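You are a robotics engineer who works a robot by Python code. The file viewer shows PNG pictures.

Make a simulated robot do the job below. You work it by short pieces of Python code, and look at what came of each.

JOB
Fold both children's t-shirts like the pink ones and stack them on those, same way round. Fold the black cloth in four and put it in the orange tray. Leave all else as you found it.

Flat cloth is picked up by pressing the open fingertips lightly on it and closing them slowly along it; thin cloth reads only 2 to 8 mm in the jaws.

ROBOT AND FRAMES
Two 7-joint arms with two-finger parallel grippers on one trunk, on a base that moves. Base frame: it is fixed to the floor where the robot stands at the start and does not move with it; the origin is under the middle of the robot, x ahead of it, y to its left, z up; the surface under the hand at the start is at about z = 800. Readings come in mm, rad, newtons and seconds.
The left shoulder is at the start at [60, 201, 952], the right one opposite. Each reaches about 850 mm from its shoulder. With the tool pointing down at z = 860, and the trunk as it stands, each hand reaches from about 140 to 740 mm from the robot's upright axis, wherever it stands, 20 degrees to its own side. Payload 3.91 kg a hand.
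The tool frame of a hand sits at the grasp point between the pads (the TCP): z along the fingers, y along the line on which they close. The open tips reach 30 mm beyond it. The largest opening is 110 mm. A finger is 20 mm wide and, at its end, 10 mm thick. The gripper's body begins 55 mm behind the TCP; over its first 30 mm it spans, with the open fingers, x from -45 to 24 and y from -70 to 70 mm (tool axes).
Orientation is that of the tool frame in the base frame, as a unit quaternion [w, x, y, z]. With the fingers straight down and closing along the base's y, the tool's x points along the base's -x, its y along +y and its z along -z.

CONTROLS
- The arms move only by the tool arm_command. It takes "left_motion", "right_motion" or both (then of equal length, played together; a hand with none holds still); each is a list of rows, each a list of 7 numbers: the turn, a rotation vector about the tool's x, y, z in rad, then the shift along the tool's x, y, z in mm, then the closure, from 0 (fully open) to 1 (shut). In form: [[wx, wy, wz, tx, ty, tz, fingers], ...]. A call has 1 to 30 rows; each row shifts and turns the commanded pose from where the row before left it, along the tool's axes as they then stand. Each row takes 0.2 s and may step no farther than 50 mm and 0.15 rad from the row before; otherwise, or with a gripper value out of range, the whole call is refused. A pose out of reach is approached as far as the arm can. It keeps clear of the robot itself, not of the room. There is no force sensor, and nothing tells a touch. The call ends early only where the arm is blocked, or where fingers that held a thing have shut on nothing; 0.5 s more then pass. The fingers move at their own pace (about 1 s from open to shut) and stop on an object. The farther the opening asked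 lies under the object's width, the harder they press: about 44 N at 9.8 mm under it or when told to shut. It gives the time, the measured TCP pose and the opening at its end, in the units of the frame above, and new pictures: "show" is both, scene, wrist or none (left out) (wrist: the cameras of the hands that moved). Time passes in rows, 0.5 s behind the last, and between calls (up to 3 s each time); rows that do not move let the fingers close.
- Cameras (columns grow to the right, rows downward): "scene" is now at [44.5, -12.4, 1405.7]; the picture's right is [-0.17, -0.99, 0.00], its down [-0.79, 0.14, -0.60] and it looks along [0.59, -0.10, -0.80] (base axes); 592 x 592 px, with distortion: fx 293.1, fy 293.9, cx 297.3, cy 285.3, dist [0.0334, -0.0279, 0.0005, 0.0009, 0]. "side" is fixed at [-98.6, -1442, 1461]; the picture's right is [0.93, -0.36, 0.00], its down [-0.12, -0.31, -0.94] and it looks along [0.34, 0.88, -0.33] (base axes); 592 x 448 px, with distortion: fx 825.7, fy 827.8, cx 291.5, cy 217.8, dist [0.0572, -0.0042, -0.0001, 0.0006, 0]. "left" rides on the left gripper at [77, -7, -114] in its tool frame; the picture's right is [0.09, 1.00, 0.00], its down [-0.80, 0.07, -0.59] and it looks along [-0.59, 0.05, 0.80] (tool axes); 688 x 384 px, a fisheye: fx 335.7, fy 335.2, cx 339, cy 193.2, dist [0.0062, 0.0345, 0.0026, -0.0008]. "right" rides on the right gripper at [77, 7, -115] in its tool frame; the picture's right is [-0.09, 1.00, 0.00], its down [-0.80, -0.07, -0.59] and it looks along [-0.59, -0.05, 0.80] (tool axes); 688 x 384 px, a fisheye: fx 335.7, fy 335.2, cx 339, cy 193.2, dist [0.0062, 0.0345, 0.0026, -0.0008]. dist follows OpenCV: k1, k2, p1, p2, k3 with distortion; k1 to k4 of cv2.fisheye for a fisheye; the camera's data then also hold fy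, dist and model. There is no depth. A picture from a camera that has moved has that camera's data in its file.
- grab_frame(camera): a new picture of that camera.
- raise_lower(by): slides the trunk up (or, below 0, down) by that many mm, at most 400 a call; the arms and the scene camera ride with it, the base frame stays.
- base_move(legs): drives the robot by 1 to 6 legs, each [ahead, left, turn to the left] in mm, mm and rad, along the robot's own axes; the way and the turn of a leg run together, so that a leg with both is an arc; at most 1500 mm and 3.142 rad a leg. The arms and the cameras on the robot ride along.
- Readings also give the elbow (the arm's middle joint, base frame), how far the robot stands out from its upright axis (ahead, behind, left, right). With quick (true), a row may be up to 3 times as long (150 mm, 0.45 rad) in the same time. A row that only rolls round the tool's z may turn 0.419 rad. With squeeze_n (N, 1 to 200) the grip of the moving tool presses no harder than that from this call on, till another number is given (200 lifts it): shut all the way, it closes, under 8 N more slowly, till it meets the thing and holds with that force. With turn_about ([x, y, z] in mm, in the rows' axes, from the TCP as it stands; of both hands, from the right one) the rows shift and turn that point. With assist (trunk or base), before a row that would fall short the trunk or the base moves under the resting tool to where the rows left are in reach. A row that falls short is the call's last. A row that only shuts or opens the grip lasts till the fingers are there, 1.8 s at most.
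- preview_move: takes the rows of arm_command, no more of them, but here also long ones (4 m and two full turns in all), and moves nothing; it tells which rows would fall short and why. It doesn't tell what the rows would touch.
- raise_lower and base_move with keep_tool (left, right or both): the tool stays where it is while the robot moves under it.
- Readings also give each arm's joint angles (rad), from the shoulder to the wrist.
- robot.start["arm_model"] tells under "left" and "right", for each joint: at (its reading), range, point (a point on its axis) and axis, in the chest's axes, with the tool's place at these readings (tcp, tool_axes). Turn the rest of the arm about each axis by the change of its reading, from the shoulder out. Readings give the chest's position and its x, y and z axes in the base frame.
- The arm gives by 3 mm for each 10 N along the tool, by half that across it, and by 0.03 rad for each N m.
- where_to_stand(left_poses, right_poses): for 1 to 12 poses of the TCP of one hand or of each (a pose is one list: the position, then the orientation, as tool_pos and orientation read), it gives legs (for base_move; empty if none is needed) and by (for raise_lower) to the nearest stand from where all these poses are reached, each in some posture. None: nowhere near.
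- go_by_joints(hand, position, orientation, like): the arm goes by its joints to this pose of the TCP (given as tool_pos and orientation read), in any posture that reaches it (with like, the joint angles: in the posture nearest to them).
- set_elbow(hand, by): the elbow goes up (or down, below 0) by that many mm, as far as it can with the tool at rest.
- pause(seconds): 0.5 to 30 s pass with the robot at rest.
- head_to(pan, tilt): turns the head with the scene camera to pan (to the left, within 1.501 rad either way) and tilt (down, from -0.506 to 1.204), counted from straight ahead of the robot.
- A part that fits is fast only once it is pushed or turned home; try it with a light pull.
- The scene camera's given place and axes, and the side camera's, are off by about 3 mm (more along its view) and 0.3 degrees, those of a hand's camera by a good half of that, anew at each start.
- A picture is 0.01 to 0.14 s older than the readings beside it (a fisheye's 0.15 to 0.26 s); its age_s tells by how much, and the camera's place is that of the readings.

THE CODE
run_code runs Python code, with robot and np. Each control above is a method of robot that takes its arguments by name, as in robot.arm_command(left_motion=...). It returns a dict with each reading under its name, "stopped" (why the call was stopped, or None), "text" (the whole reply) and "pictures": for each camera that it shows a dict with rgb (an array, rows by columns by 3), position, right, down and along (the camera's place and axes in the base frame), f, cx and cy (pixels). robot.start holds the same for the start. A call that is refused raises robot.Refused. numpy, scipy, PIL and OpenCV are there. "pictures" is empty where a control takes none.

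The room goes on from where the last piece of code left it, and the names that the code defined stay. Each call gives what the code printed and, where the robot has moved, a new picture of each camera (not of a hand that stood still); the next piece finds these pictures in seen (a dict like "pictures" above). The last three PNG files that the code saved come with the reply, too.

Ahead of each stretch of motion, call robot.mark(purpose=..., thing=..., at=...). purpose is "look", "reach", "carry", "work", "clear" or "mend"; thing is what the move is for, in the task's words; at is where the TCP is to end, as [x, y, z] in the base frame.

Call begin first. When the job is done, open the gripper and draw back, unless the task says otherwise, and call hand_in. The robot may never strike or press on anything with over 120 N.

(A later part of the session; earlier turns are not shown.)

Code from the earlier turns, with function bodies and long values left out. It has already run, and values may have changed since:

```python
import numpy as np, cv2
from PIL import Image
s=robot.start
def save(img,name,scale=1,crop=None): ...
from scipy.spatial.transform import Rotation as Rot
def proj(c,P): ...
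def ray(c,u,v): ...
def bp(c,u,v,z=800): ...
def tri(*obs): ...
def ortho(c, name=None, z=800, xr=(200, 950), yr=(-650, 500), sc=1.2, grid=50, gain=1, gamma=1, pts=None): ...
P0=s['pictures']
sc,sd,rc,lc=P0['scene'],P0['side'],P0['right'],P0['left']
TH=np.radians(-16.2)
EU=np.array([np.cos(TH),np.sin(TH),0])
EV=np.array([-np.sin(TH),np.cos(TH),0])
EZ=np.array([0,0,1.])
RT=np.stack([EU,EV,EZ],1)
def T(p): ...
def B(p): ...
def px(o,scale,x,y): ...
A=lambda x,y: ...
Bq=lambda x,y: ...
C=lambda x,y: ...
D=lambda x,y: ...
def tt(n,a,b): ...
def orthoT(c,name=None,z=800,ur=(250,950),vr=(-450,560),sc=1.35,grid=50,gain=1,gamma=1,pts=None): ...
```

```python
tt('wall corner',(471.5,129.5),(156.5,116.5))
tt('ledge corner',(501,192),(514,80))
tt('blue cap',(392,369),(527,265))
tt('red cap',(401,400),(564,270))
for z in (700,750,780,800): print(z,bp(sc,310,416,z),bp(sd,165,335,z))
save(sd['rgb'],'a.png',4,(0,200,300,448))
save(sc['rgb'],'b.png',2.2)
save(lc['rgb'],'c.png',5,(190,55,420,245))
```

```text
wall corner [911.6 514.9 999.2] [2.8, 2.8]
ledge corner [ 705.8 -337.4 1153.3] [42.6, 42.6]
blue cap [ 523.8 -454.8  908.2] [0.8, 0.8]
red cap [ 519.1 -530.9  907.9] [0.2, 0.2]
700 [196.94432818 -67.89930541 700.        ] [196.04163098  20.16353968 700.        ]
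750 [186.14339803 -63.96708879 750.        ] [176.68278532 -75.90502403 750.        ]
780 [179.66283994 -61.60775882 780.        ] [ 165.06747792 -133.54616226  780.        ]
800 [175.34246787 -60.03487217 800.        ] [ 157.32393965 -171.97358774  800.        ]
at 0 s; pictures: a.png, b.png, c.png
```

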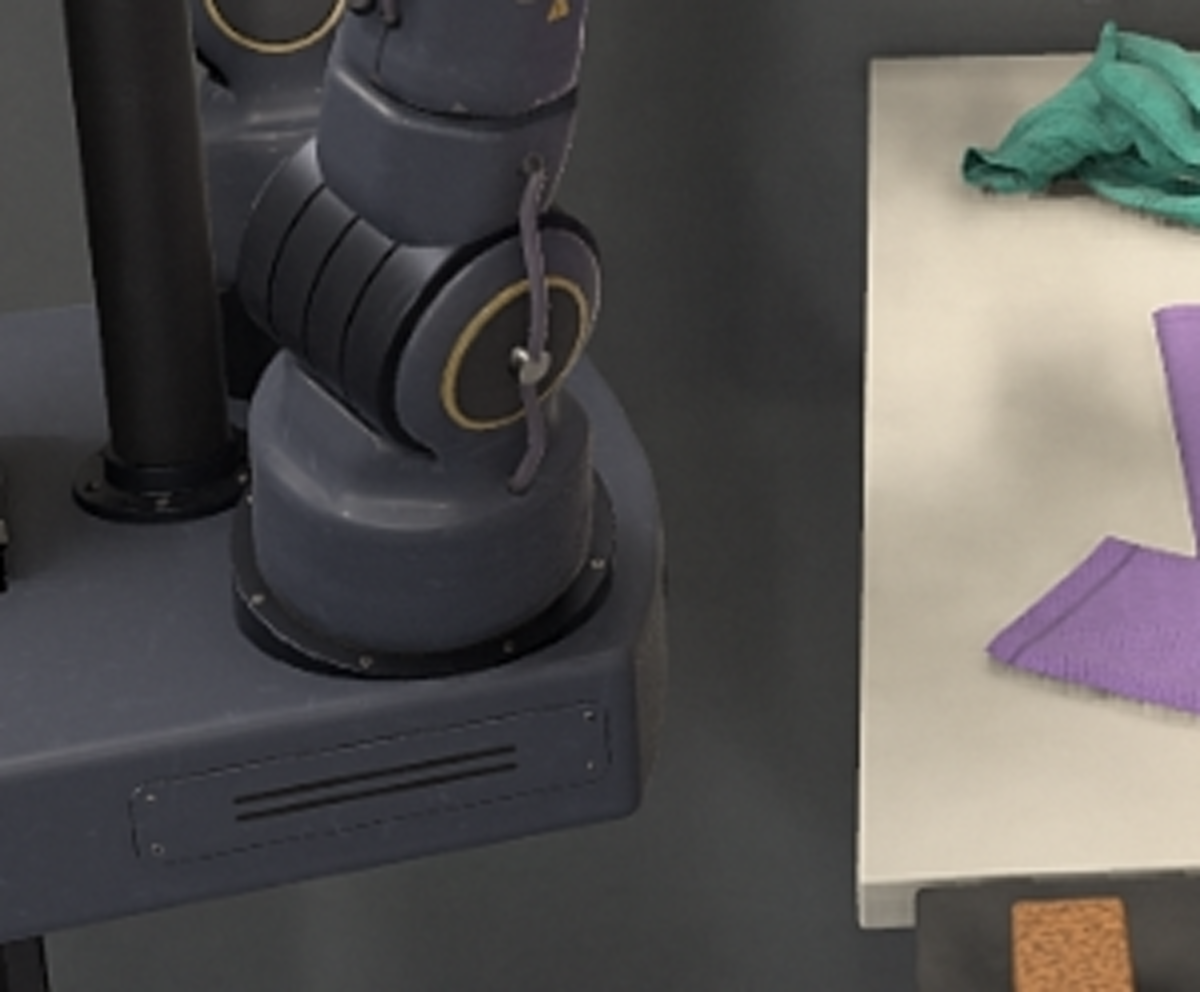

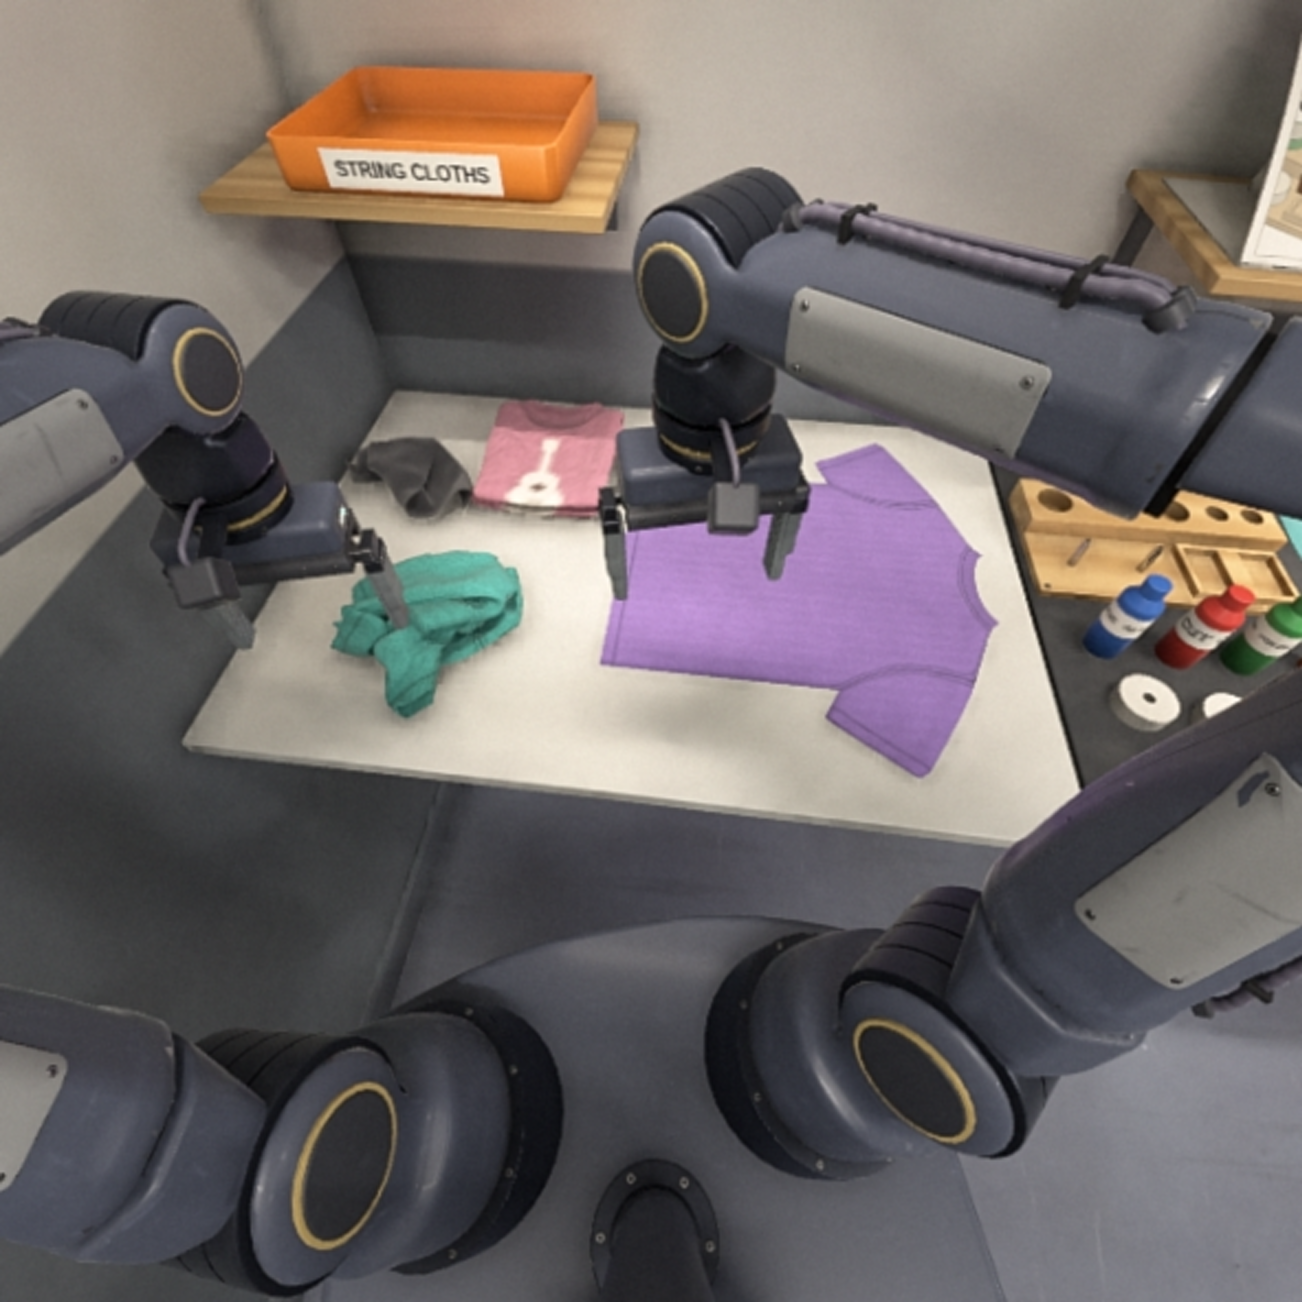

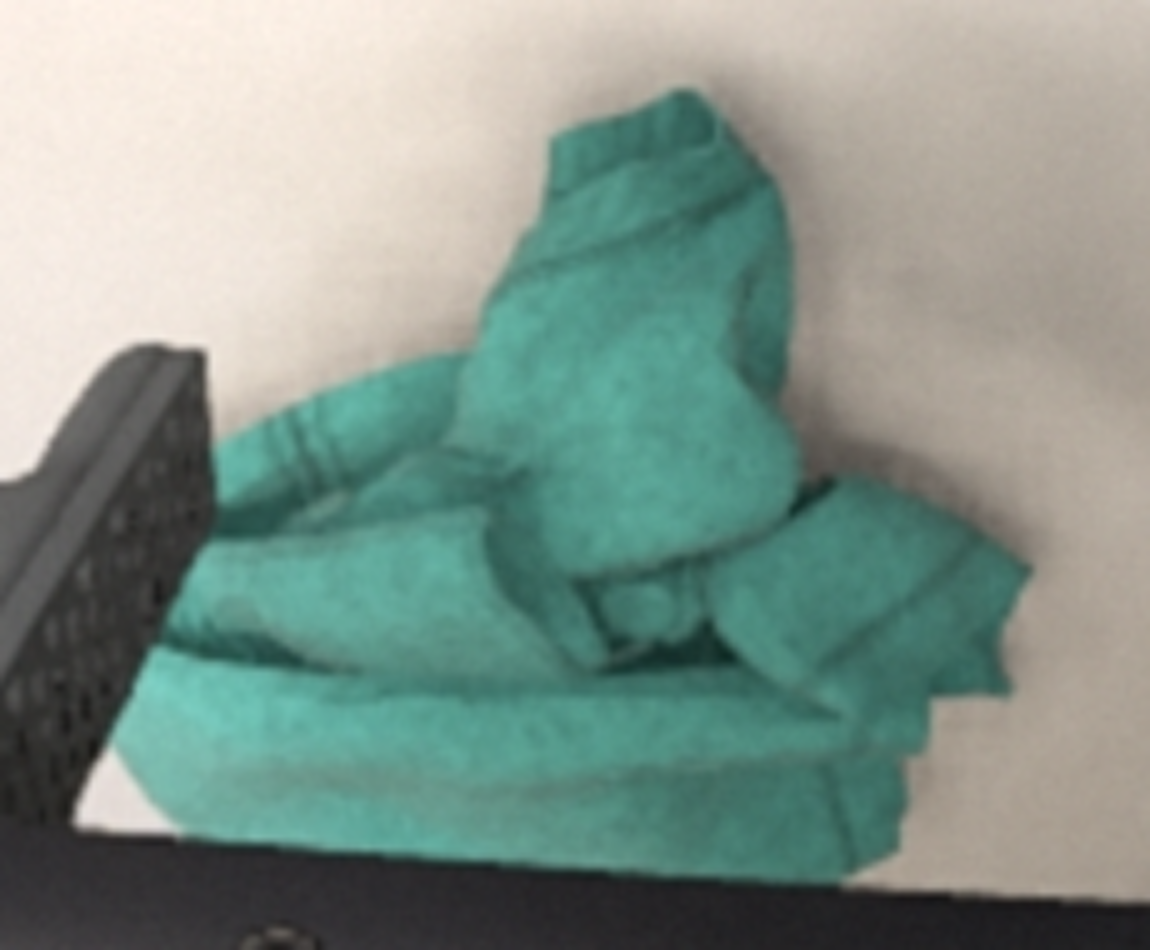

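```python
tt('ledge front corner',(501,192),(552,122))
from scipy.spatial.transform import Slerp
from scipy.interpolate import PchipInterpolator
ST={'r':s}
def quat2R(q): return Rot.from_quat([q[1],q[2],q[3],q[0]]).as_matrix()
def R2quat(R):
    q=Rot.from_matrix(R).as_quat(); return [q[3],q[0],q[1],q[2]]
def meas(h,r=None):
    r=r or ST['r']; return np.array(r[h+'_tool_pos'])@RT, RT.T@quat2R(r[h+'_orientation'])
CMD={}
def sync(hs=('left','right')):
    for h in hs:
        p,R=meas(h); g=CMD[h][2] if h in CMD else 110.
        CMD[h]=(p,R,g)
sync()
def Rz(a): return Rot.from_euler('z',a,degrees=True).as_matrix()
def Ru(a): return Rot.from_euler('x',a,degrees=True).as_matrix()
def Rv(a): return Rot.from_euler('y',a,degrees=True).as_matrix()
R0=np.diag([-1.,1,-1])
def ori(yaw=0,fu=0,fv=0):
    # yaw of the down-pointing tool (0: closing along v, camera toward the robot); fu/fv: fingers lean toward +u/+v
    return Ru(fv)@Rv(-fu)@Rz(yaw)@R0
def tip2tcp(p,R): return np.asarray(p,float)-30*R[:,2]
def tip(h):
    p,R=meas(h); return p+30*R[:,2]
def rows_of(h,poses):
    p,R,g=CMD[h]; rows=[]
    for (p2,R2,g2) in poses:
        w=Rot.from_matrix(R.T@R2).as_rotvec(); t=R.T@(p2-p)
        rows.append([*map(float,w),*map(float,t),float(np.clip(1-g2/110,0,1))]); p,R=p2,R2
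    return rows
def path(h,keys,start=None):
    # keys: (n_rows, fingertip position, R, opening); smooth interpolation through them
    p,R,g=start or CMD[h]
    ts=[0];Ps=[p+30*R[:,2]];Rs=[R];Gs=[g]
    for n,pp,RR,gg in keys:
        ts.append(ts[-1]+n);Ps.append(Ps[-1] if pp is None else np.asarray(pp,float));Rs.append(Rs[-1] if RR is None else RR);Gs.append(Gs[-1] if gg is None else gg)
    tt_=np.arange(1,ts[-1]+1)
    P=PchipInterpolator(ts,np.array(Ps))(tt_)
    Rr=Slerp(ts,Rot.from_matrix(np.array(Rs)))(tt_).as_matrix()
    G=np.interp(tt_,ts,Gs)
    return [(tip2tcp(P[i],Rr[i]),Rr[i],G[i]) for i in range(len(tt_))]
def report(r):
    if r.get('stopped'): print('STOPPED',r['stopped'])
    for h in('left','right'):
        p,R=meas(h,r);pc,Rc,g=CMD[h]
        print(h,'tip',(p+30*R[:,2]).round(1),'err',(p-pc).round(1),'ang %.3f'%np.linalg.norm(Rot.from_matrix(Rc.T@R).as_rotvec()),'w',r[h+'_gripper_width'],'elbow',T(r[h+'_elbow']),'q',r[h+'_joint angles'])
    x,y,a=r['robot x, y, heading'];print('base',T([x,y,0])[:2],round(np.degrees(a-TH),1),'chest z',r['chest position'][2],'t',r['time_s'])
def check(rows):
    a=np.array(rows);return round(float(np.linalg.norm(a[:,3:6],axis=1).max()),1),round(float(np.linalg.norm(a[:,:3],axis=1).max()),3)
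def go(L=None,Rr=None,show=None,preview=False,**kw):
    pl={}
    if L is not None: pl['left']=L
    if Rr is not None: pl['right']=Rr
    n=len(next(iter(pl.values())))
    assert all(len(v)==n for v in pl.values()),[len(v) for v in pl.values()]
    for h,v in pl.items():
        m=check(rows_of(h,v))
        if preview: print(h,n,'rows; max',m)
        elif not kw.get('quick'): assert m[0]<=50 and m[1]<=.15,(h,m)
    if preview:
        k=int(np.ceil(n/30))
        idx=list(range(n-1,-1,-k))[::-1]
        r=robot.preview_move(**{h+'_motion':rows_of(h,[v[i] for i in idx]) for h,v in pl.items()});print(r['text']);return r
    for i in range(0,n,30):
        a={h+'_motion':rows_of(h,v[i:i+30]) for h,v in pl.items()}
        if show and i+30>=n: a['show']=show
        r=robot.arm_command(**a,**kw);ST['r']=r
        for h,v in pl.items(): CMD[h]=v[i:i+30][-1]
        if r.get('stopped'):
            report(r);print(r['text']);sync(pl.keys());return r
    report(r);return r
def drive(u,v,hd,**kw):
    x,y,a=ST['r']['robot x, y, heading'];tg=B([u,v,0]);th=np.radians(hd)+TH-a
    d=Rz(-np.degrees(a+th/2))@(tg-np.array([x,y,0]))/np.sinc(th/2/np.pi)
    r=robot.base_move(legs=[[float(d[0]),float(d[1]),float(th)]],**kw);ST['r']=r;sync();report(r);return r
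robot.mark(purpose='reach',thing="purple t-shirt",at=B([440,92,830]).tolist())
r=drive(60,-50,0)
print(r['text'])
```

```text
ledge front corner [ 668.2 -410.7 1140.3] [4.8, 4.8]
left tip [456.1 152.9 976.2] err [0. 0. 0.] ang 0.000 w 110.0 elbow [ 167.   256.8 1269. ] q [-0.227, 0.147, 0.038, 1.717, -0.349, 1.386, 0.349]
right tip [ 423.1 -147.4 1018.8] err [0. 0. 0.] ang 0.000 w 110.0 elbow [ 174.8 -336.6 1274. ] q [-0.485, 0.187, 0.112, 1.653, -0.305, 1.511, 0.651]
base [ 63.7 -48.3] -0.1 chest z 951.4 t 1.6
time_s: 1.6
left_tool_pos: [480.7, 19.6, 1006.2]
left_orientation: [-0.001, 0.14, 0.99, 0.0]
left_gripper_width: 110.0
left_joint angles: [-0.227, 0.147, 0.038, 1.717, -0.349, 1.386, 0.349]
left_elbow: [232.0, 200.0, 1269.0]
right_tool_pos: [365.3, -259.7, 1048.8]
right_orientation: [-0.002, 0.141, 0.99, 0.001]
right_gripper_width: 110.0
right_joint angles: [-0.485, 0.187, 0.112, 1.653, -0.305, 1.511, 0.651]
right_elbow: [74.0, -372.0, 1274.0]
trunk travel left (down, up): [-396.0, 194.0]
robot x, y, heading: [47.7, -64.2, -0.284]
stands out: [450.0, 290.0, 380.0, 360.0]
chest position: [44.2, -63.7, 951.4]
chest axes: [[0.9607, -0.2774, -0.0014], [0.2774, 0.9607, -0.0001], [0.0014, -0.0003, 1.0]]
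head pan, tilt: [-0.171, 0.93]
at 2 s; pictures: scene, right, left, side
```

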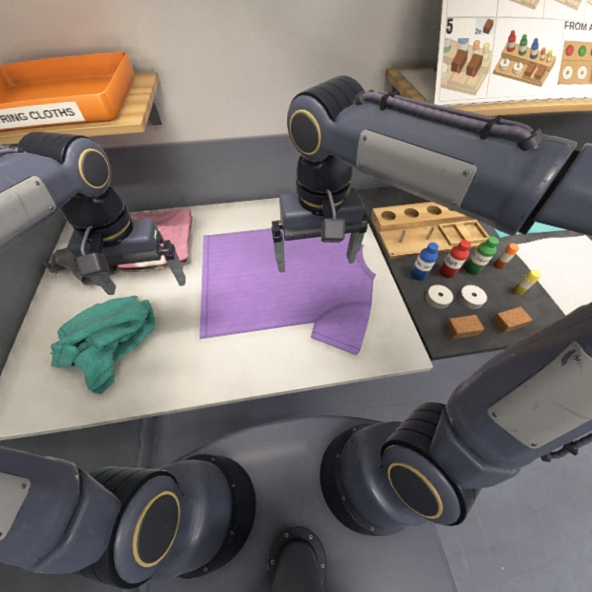

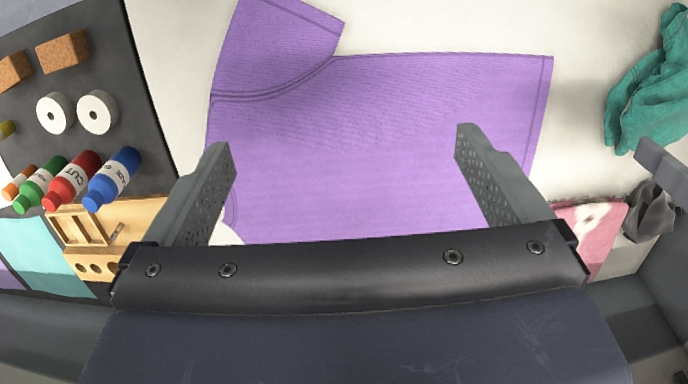

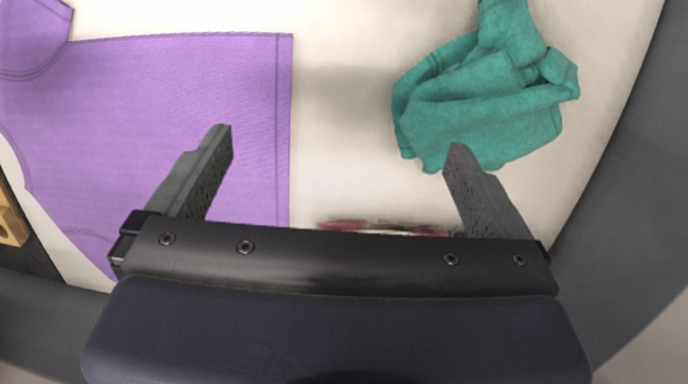

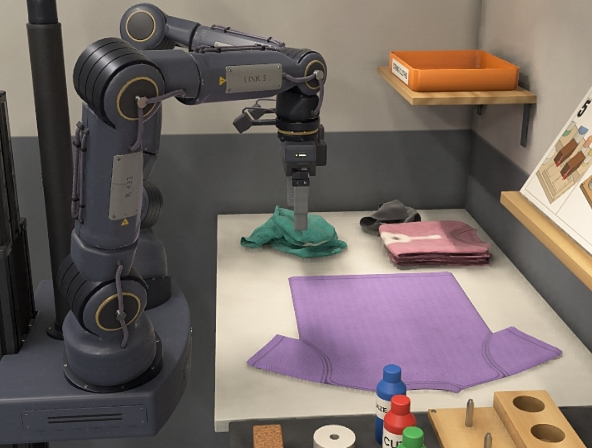

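```python
orthoT(seen['left'],'a.png',ur=(300,600),vr=(-50,450),sc=2.6);orthoT(seen['right'],'b.png',ur=(300,600),vr=(-400,150),sc=2.4)
print('hem',T(bp(seen['left'],293,33.5,803)),T(bp(seen['right'],553,56.5,803)))
print('cuff low',T(bp(seen['right'],345,22,803)),'armpit',T(bp(seen['right'],333,56,803)))
RL=ori(-90,3);RR=ori(90,3)
print(RL.round(2),RR.round(2))
L=path('left',[(13,(454,90,835),RL,50)]);R_=path('right',[(13,(362,-228,835),RR,50)])
r=go(L,R_,preview=True);print(r.keys())
```

```text
hem [433.2 107.7 803. ] [430.9 108.8 803. ]
cuff low [ 391.7 -137.8  803. ] armpit [ 427.7 -153.7  803. ]
[[-0.    1.    0.05]
 [ 1.    0.    0.  ]
 [-0.    0.05 -1.  ]] [[-0.   -1.    0.05]
 [-1.    0.    0.  ]
 [-0.   -0.05 -1.  ]]
left 13 rows; max (11.9, 0.121)
right 13 rows; max (16.2, 0.121)
every row is in reach
dict_keys(['stopped', 'text', 'every row is in reach', 'pictures'])
at 2 s; pictures: scene, side, a.png, b.png
```

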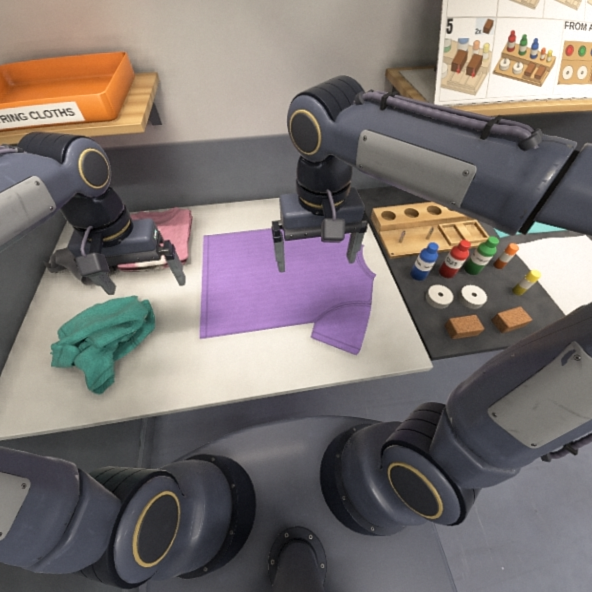

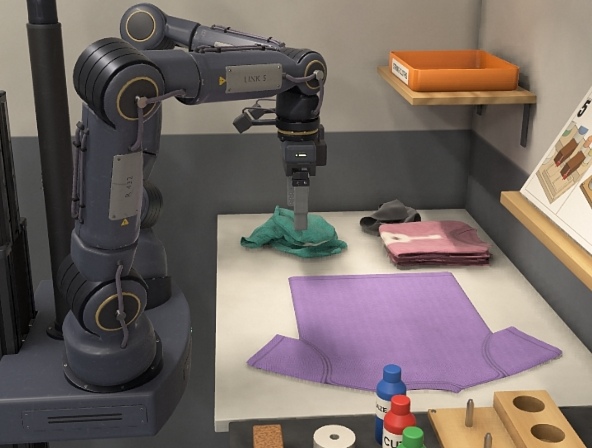

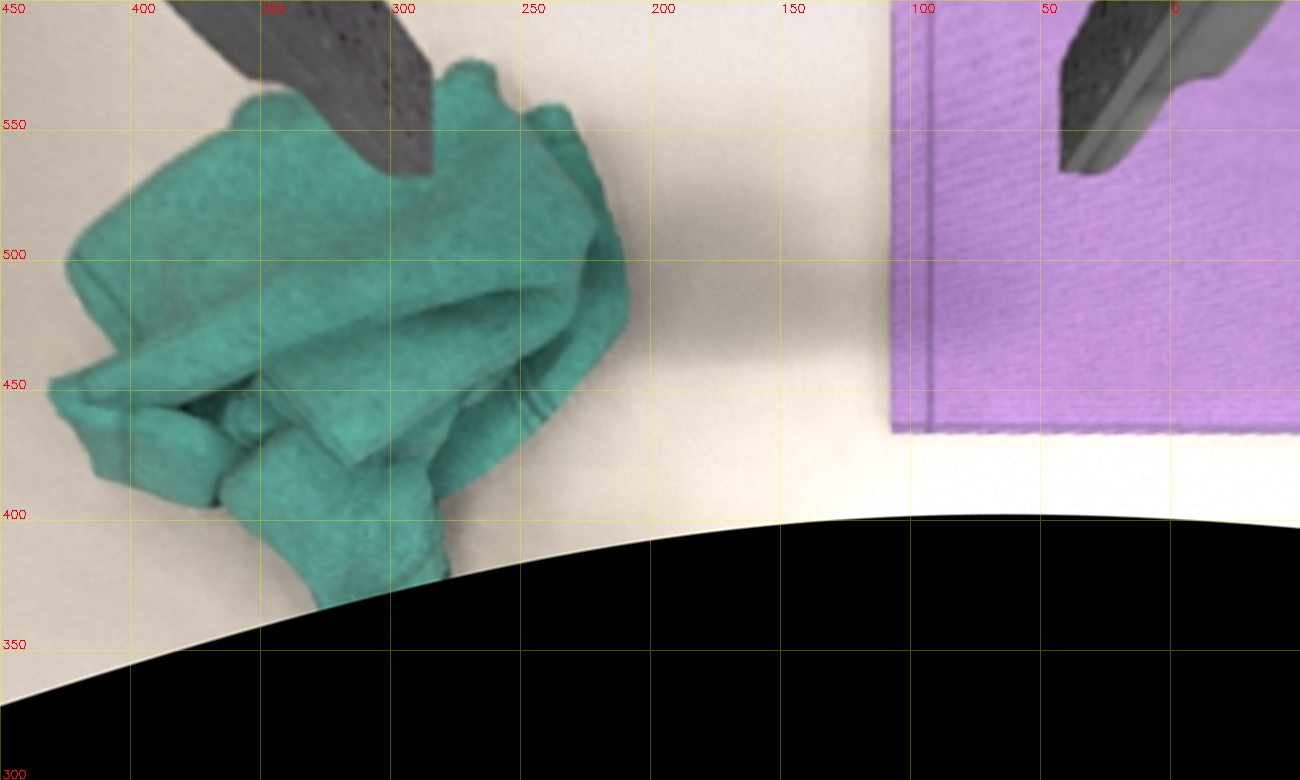

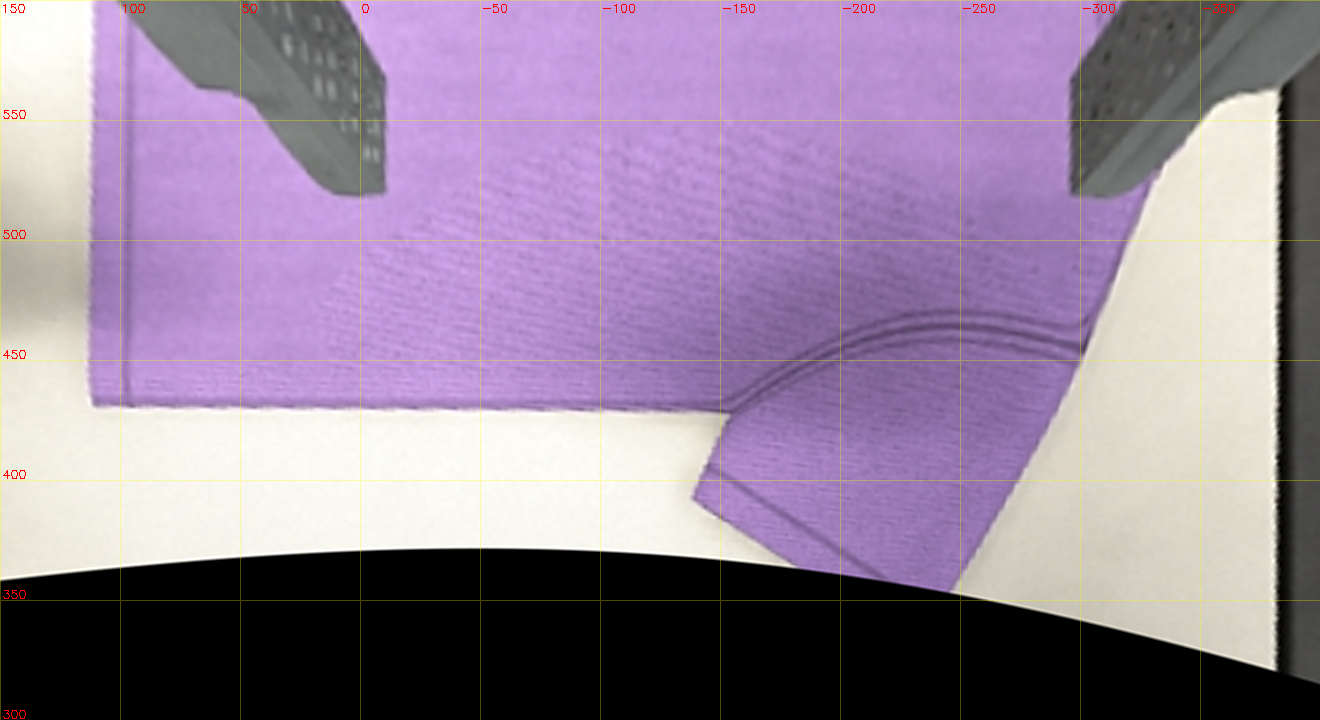

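```python
robot.mark(purpose='reach',thing="purple t-shirt, near hem corner and sleeve",at=B([454,90,830]).tolist())
L=path('left',[(12,(454,90,830),RL,50)]);R_=path('right',[(12,(360,-228,830),RR,50)])
r=go(L,R_)
def fresh(*cams): return [robot.grab_frame(camera=c)['pictures'][c] for c in cams]
l,rr=fresh('left','right')
orthoT(l,'a.png',z=803,ur=(380,540),vr=(0,160),sc=4,grid=10);orthoT(rr,'b.png',z=803,ur=(280,440),vr=(-300,-140),sc=4,grid=10)
```

```text
left tip [453.1  90.  830.7] err [-0.7  0.1  0.7] ang 0.007 w 50.4 elbow [ 244.1  245.9 1251. ] q [-0.122, 0.382, 0.208, 2.016, -0.553, 0.897, -0.88]
right tip [ 359.3 -227.9  830.4] err [-0.7  0.2  0.4] ang 0.002 w 50.0 elbow [ 151.2 -359.1 1270. ] q [-0.211, 0.094, 0.052, 2.339, -0.503, 0.817, -0.949]
base [ 63.8 -48.4] -0.1 chest z 951.4 t 5.1
at 5 s; pictures: scene, right, left, side, a.png, b.png
```

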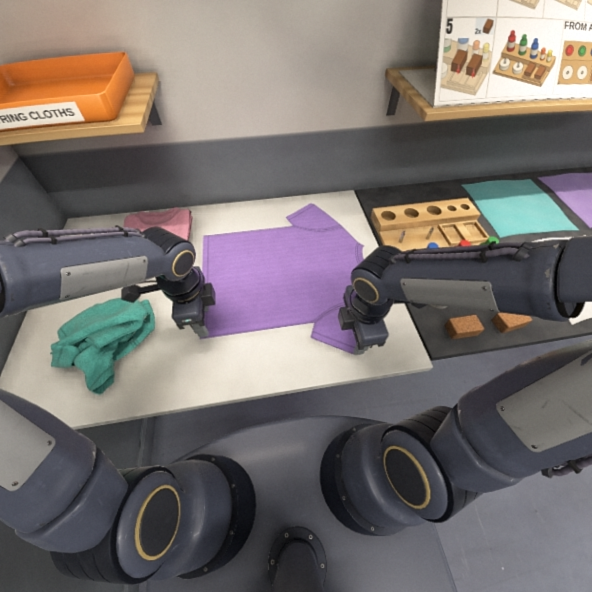

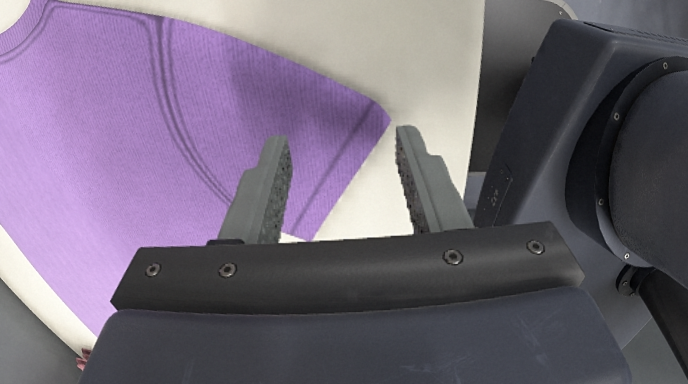

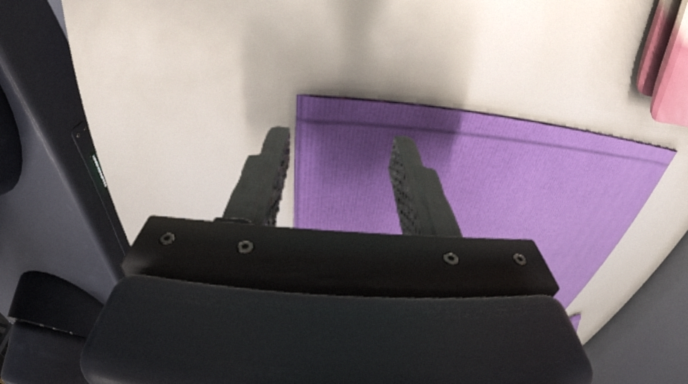

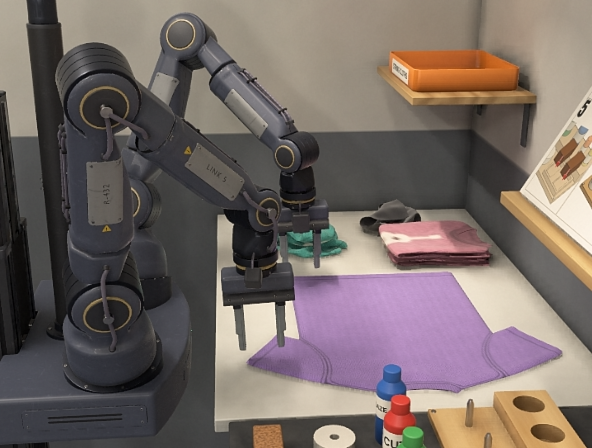

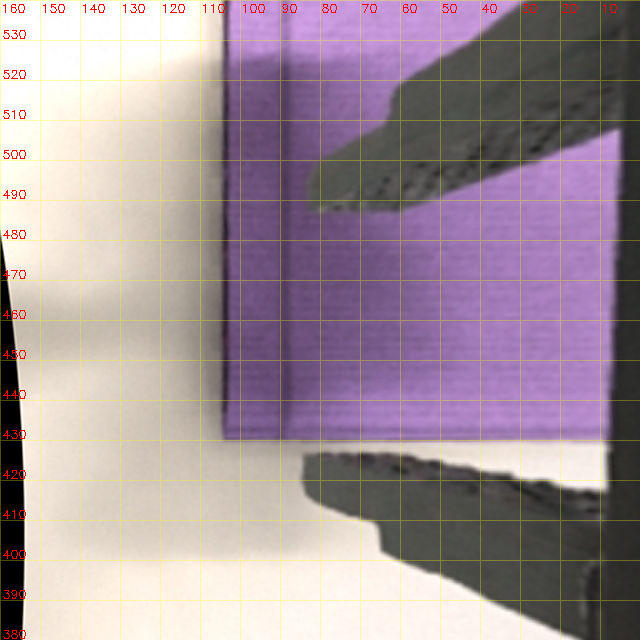

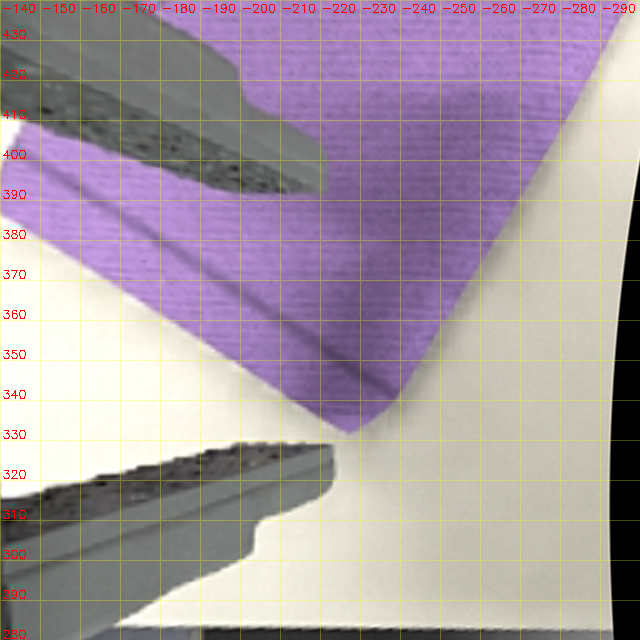

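```python
L=path('left',[(3,(452,89,806),None,None),(2,(452,89,799),None,None)]);R_=path('right',[(3,(355,-226,806),None,None),(2,(355,-226,799),None,None)])
r=go(L,R_)
```

```text
left tip [450.8  89.2 801.4] err [-1.   0.2  2.4] ang 0.008 w 50.0 elbow [ 262.3  240.7 1245. ] q [-0.122, 0.443, 0.178, 2.054, -0.607, 0.803, -0.833]
right tip [ 354.5 -225.6  801.3] err [-0.4  0.4  2.3] ang 0.004 w 49.6 elbow [ 177.7 -353.5 1269. ] q [-0.202, 0.175, 0.03, 2.391, -0.583, 0.695, -0.871]
base [ 63.8 -48.4] -0.1 chest z 951.7 t 6.4
at 6 s; pictures: scene, right, left, side
```

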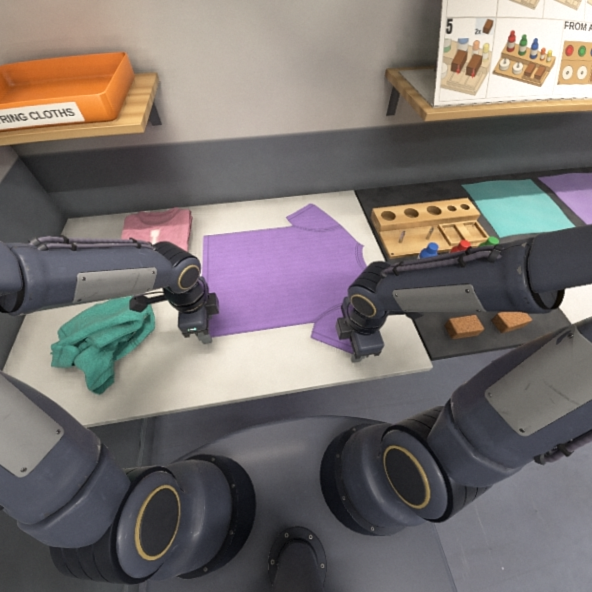

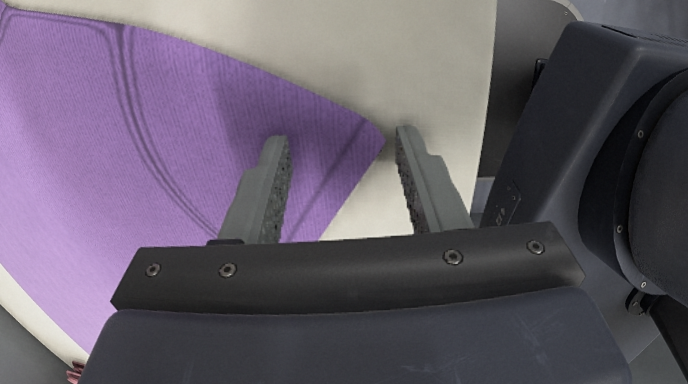

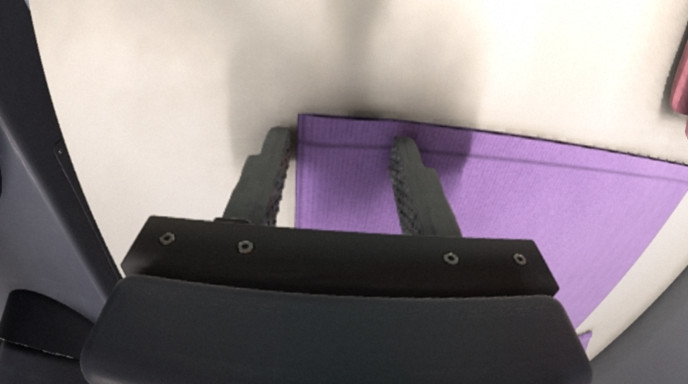

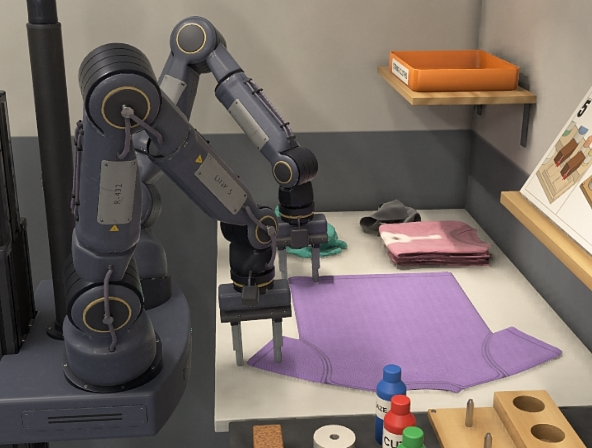

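```python
def pinch(h,shift,n=7,dz=0,g1=0.):
    p,R,g=CMD[h];out=[];shift=np.asarray(shift,float)
    for i in range(1,n+3):
        a=min(i/n,1);b=np.clip((i-1)/n,0,1)
        out.append((p+shift*b+np.array([0,0,dz*b]),R,g+(g1-g)*a))
    return out
robot.mark(purpose='work',thing="purple t-shirt: pinch the near side",at=B([470,89,830]).tolist())
r=go(pinch('left',(18,0,0)),pinch('right',(18,0,0)))
l,rr,sd1=fresh('left','right','side')
save(l['rgb'],'a.png',4,(220,60,480,240));save(rr['rgb'],'b.png',4,(220,60,480,240));save(sd1['rgb'],'c.png',6,(200,240,380,400))
```

```text
left tip [469.   88.6 801.8] err [-1.1 -0.3  2.8] ang 0.005 w 3.6 elbow [ 272.   239.4 1240. ] q [-0.115, 0.475, 0.176, 1.997, -0.607, 0.817, -0.857]
right tip [ 372.6 -226.   801.3] err [-0.5 -0.1  2.3] ang 0.005 w 3.6 elbow [ 188.5 -351.4 1267. ] q [-0.187, 0.209, 0.026, 2.34, -0.579, 0.695, -0.901]
base [ 63.8 -48.4] -0.1 chest z 951.4 t 13.4
at 13 s; pictures: scene, right, left, side, a.png, b.png, c.png
```

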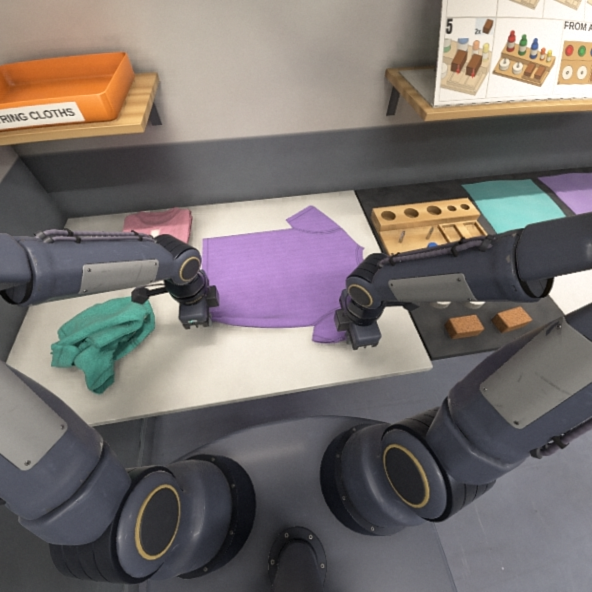

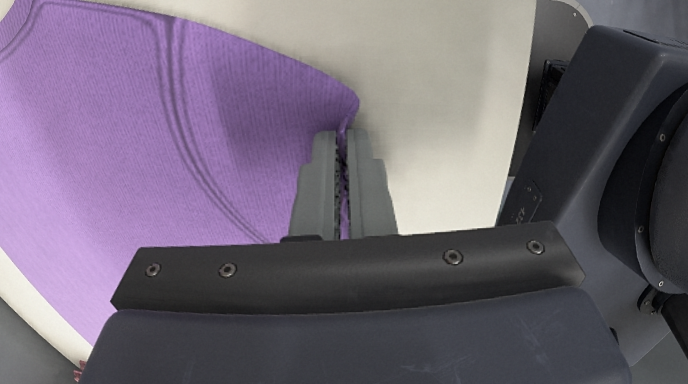

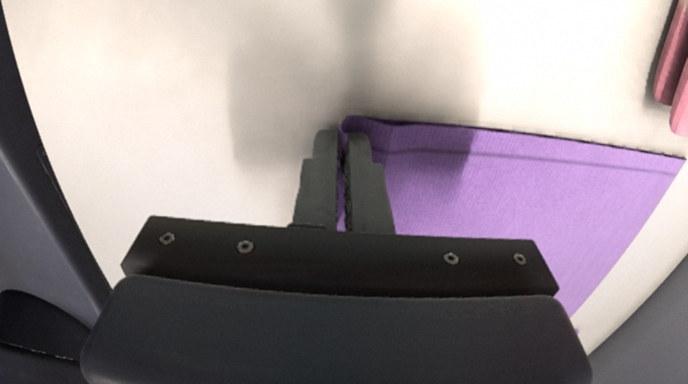

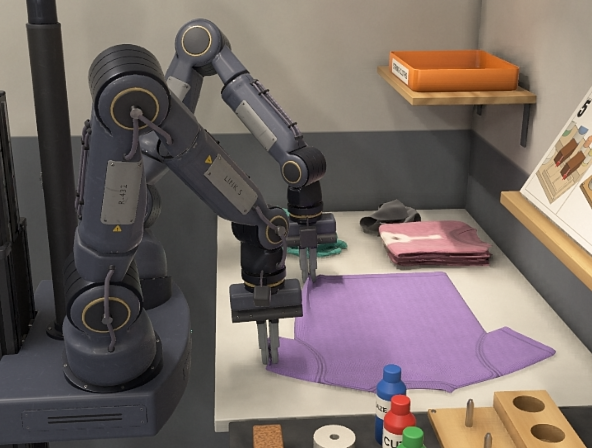

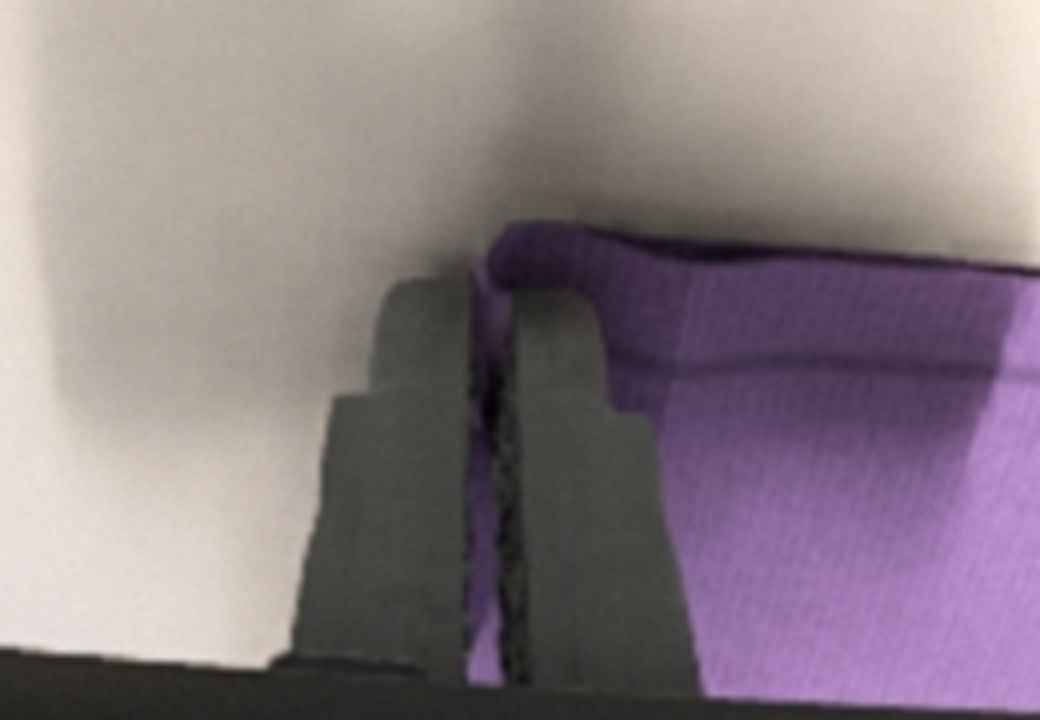

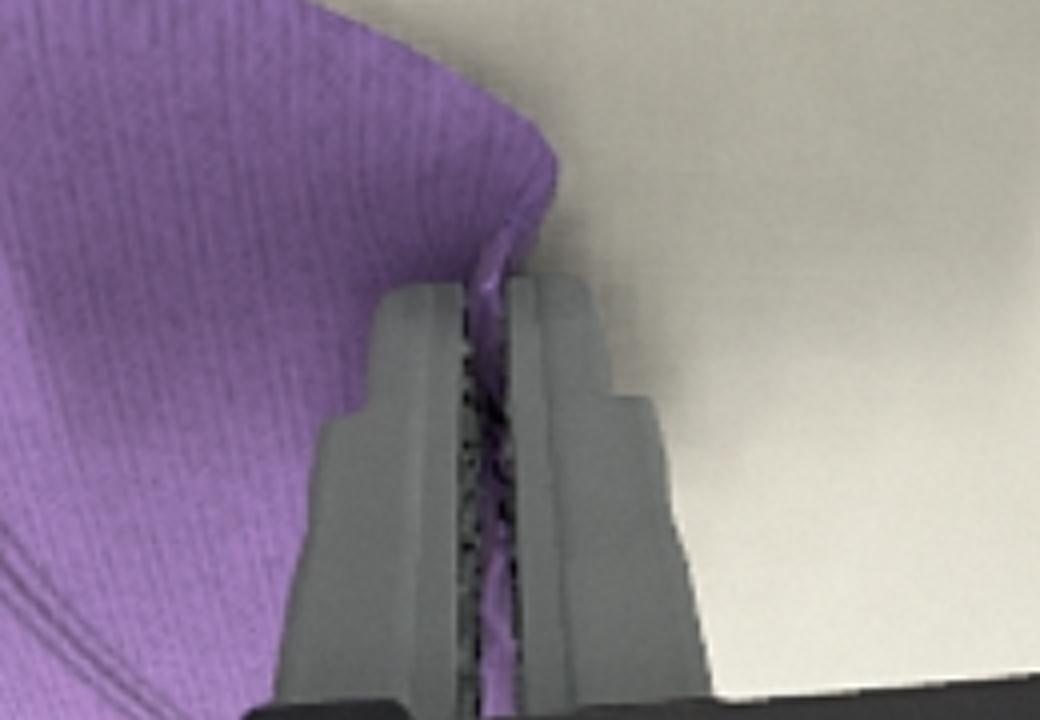

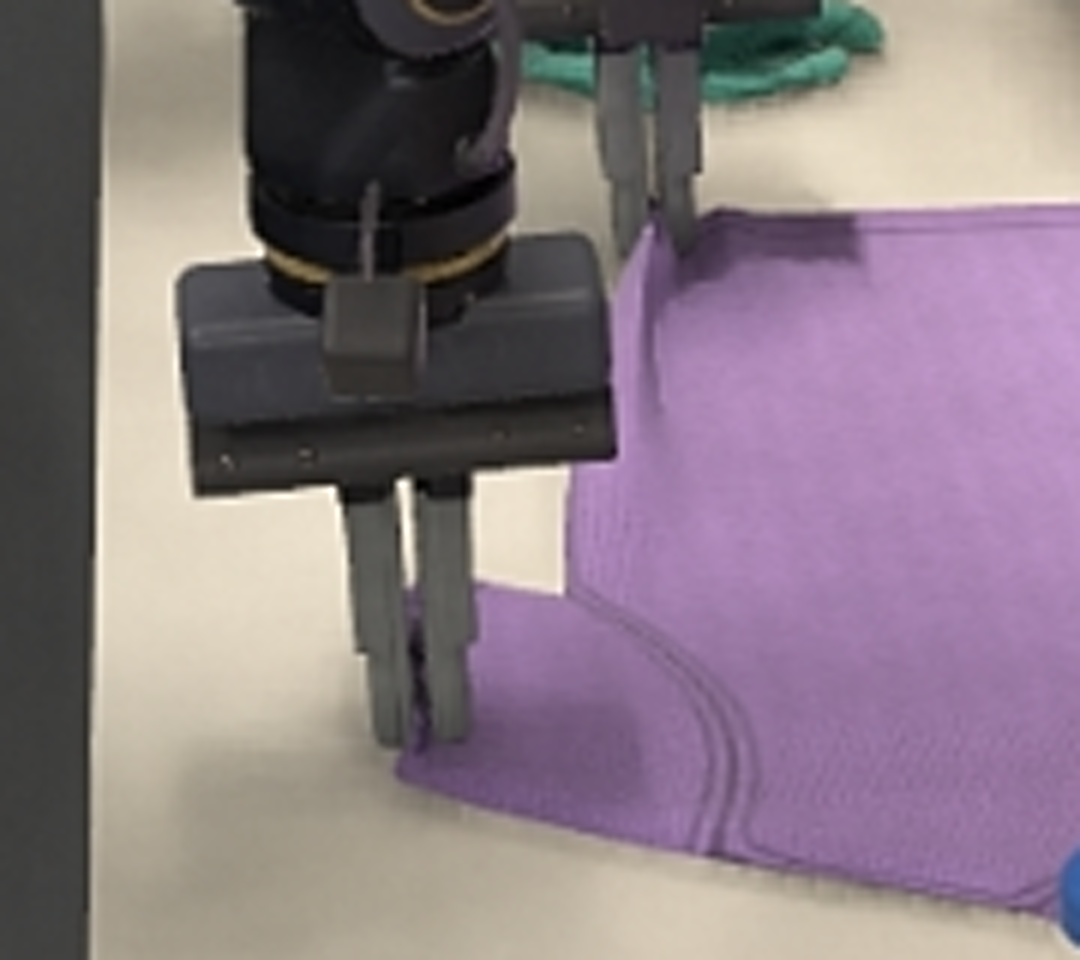

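```python
sc1,sd1=fresh('scene','side')
orthoT(sc1,'a.png',z=804,ur=(300,900),vr=(-400,200),sc=2,grid=25);orthoT(sd1,'b.png',z=804,ur=(300,900),vr=(-400,200),sc=2,grid=25);orthoT(sd,'c.png',z=804,ur=(300,900),vr=(-400,200),sc=2,grid=25)
```

```text
at 13 s; pictures: a.png, b.png, c.png
```

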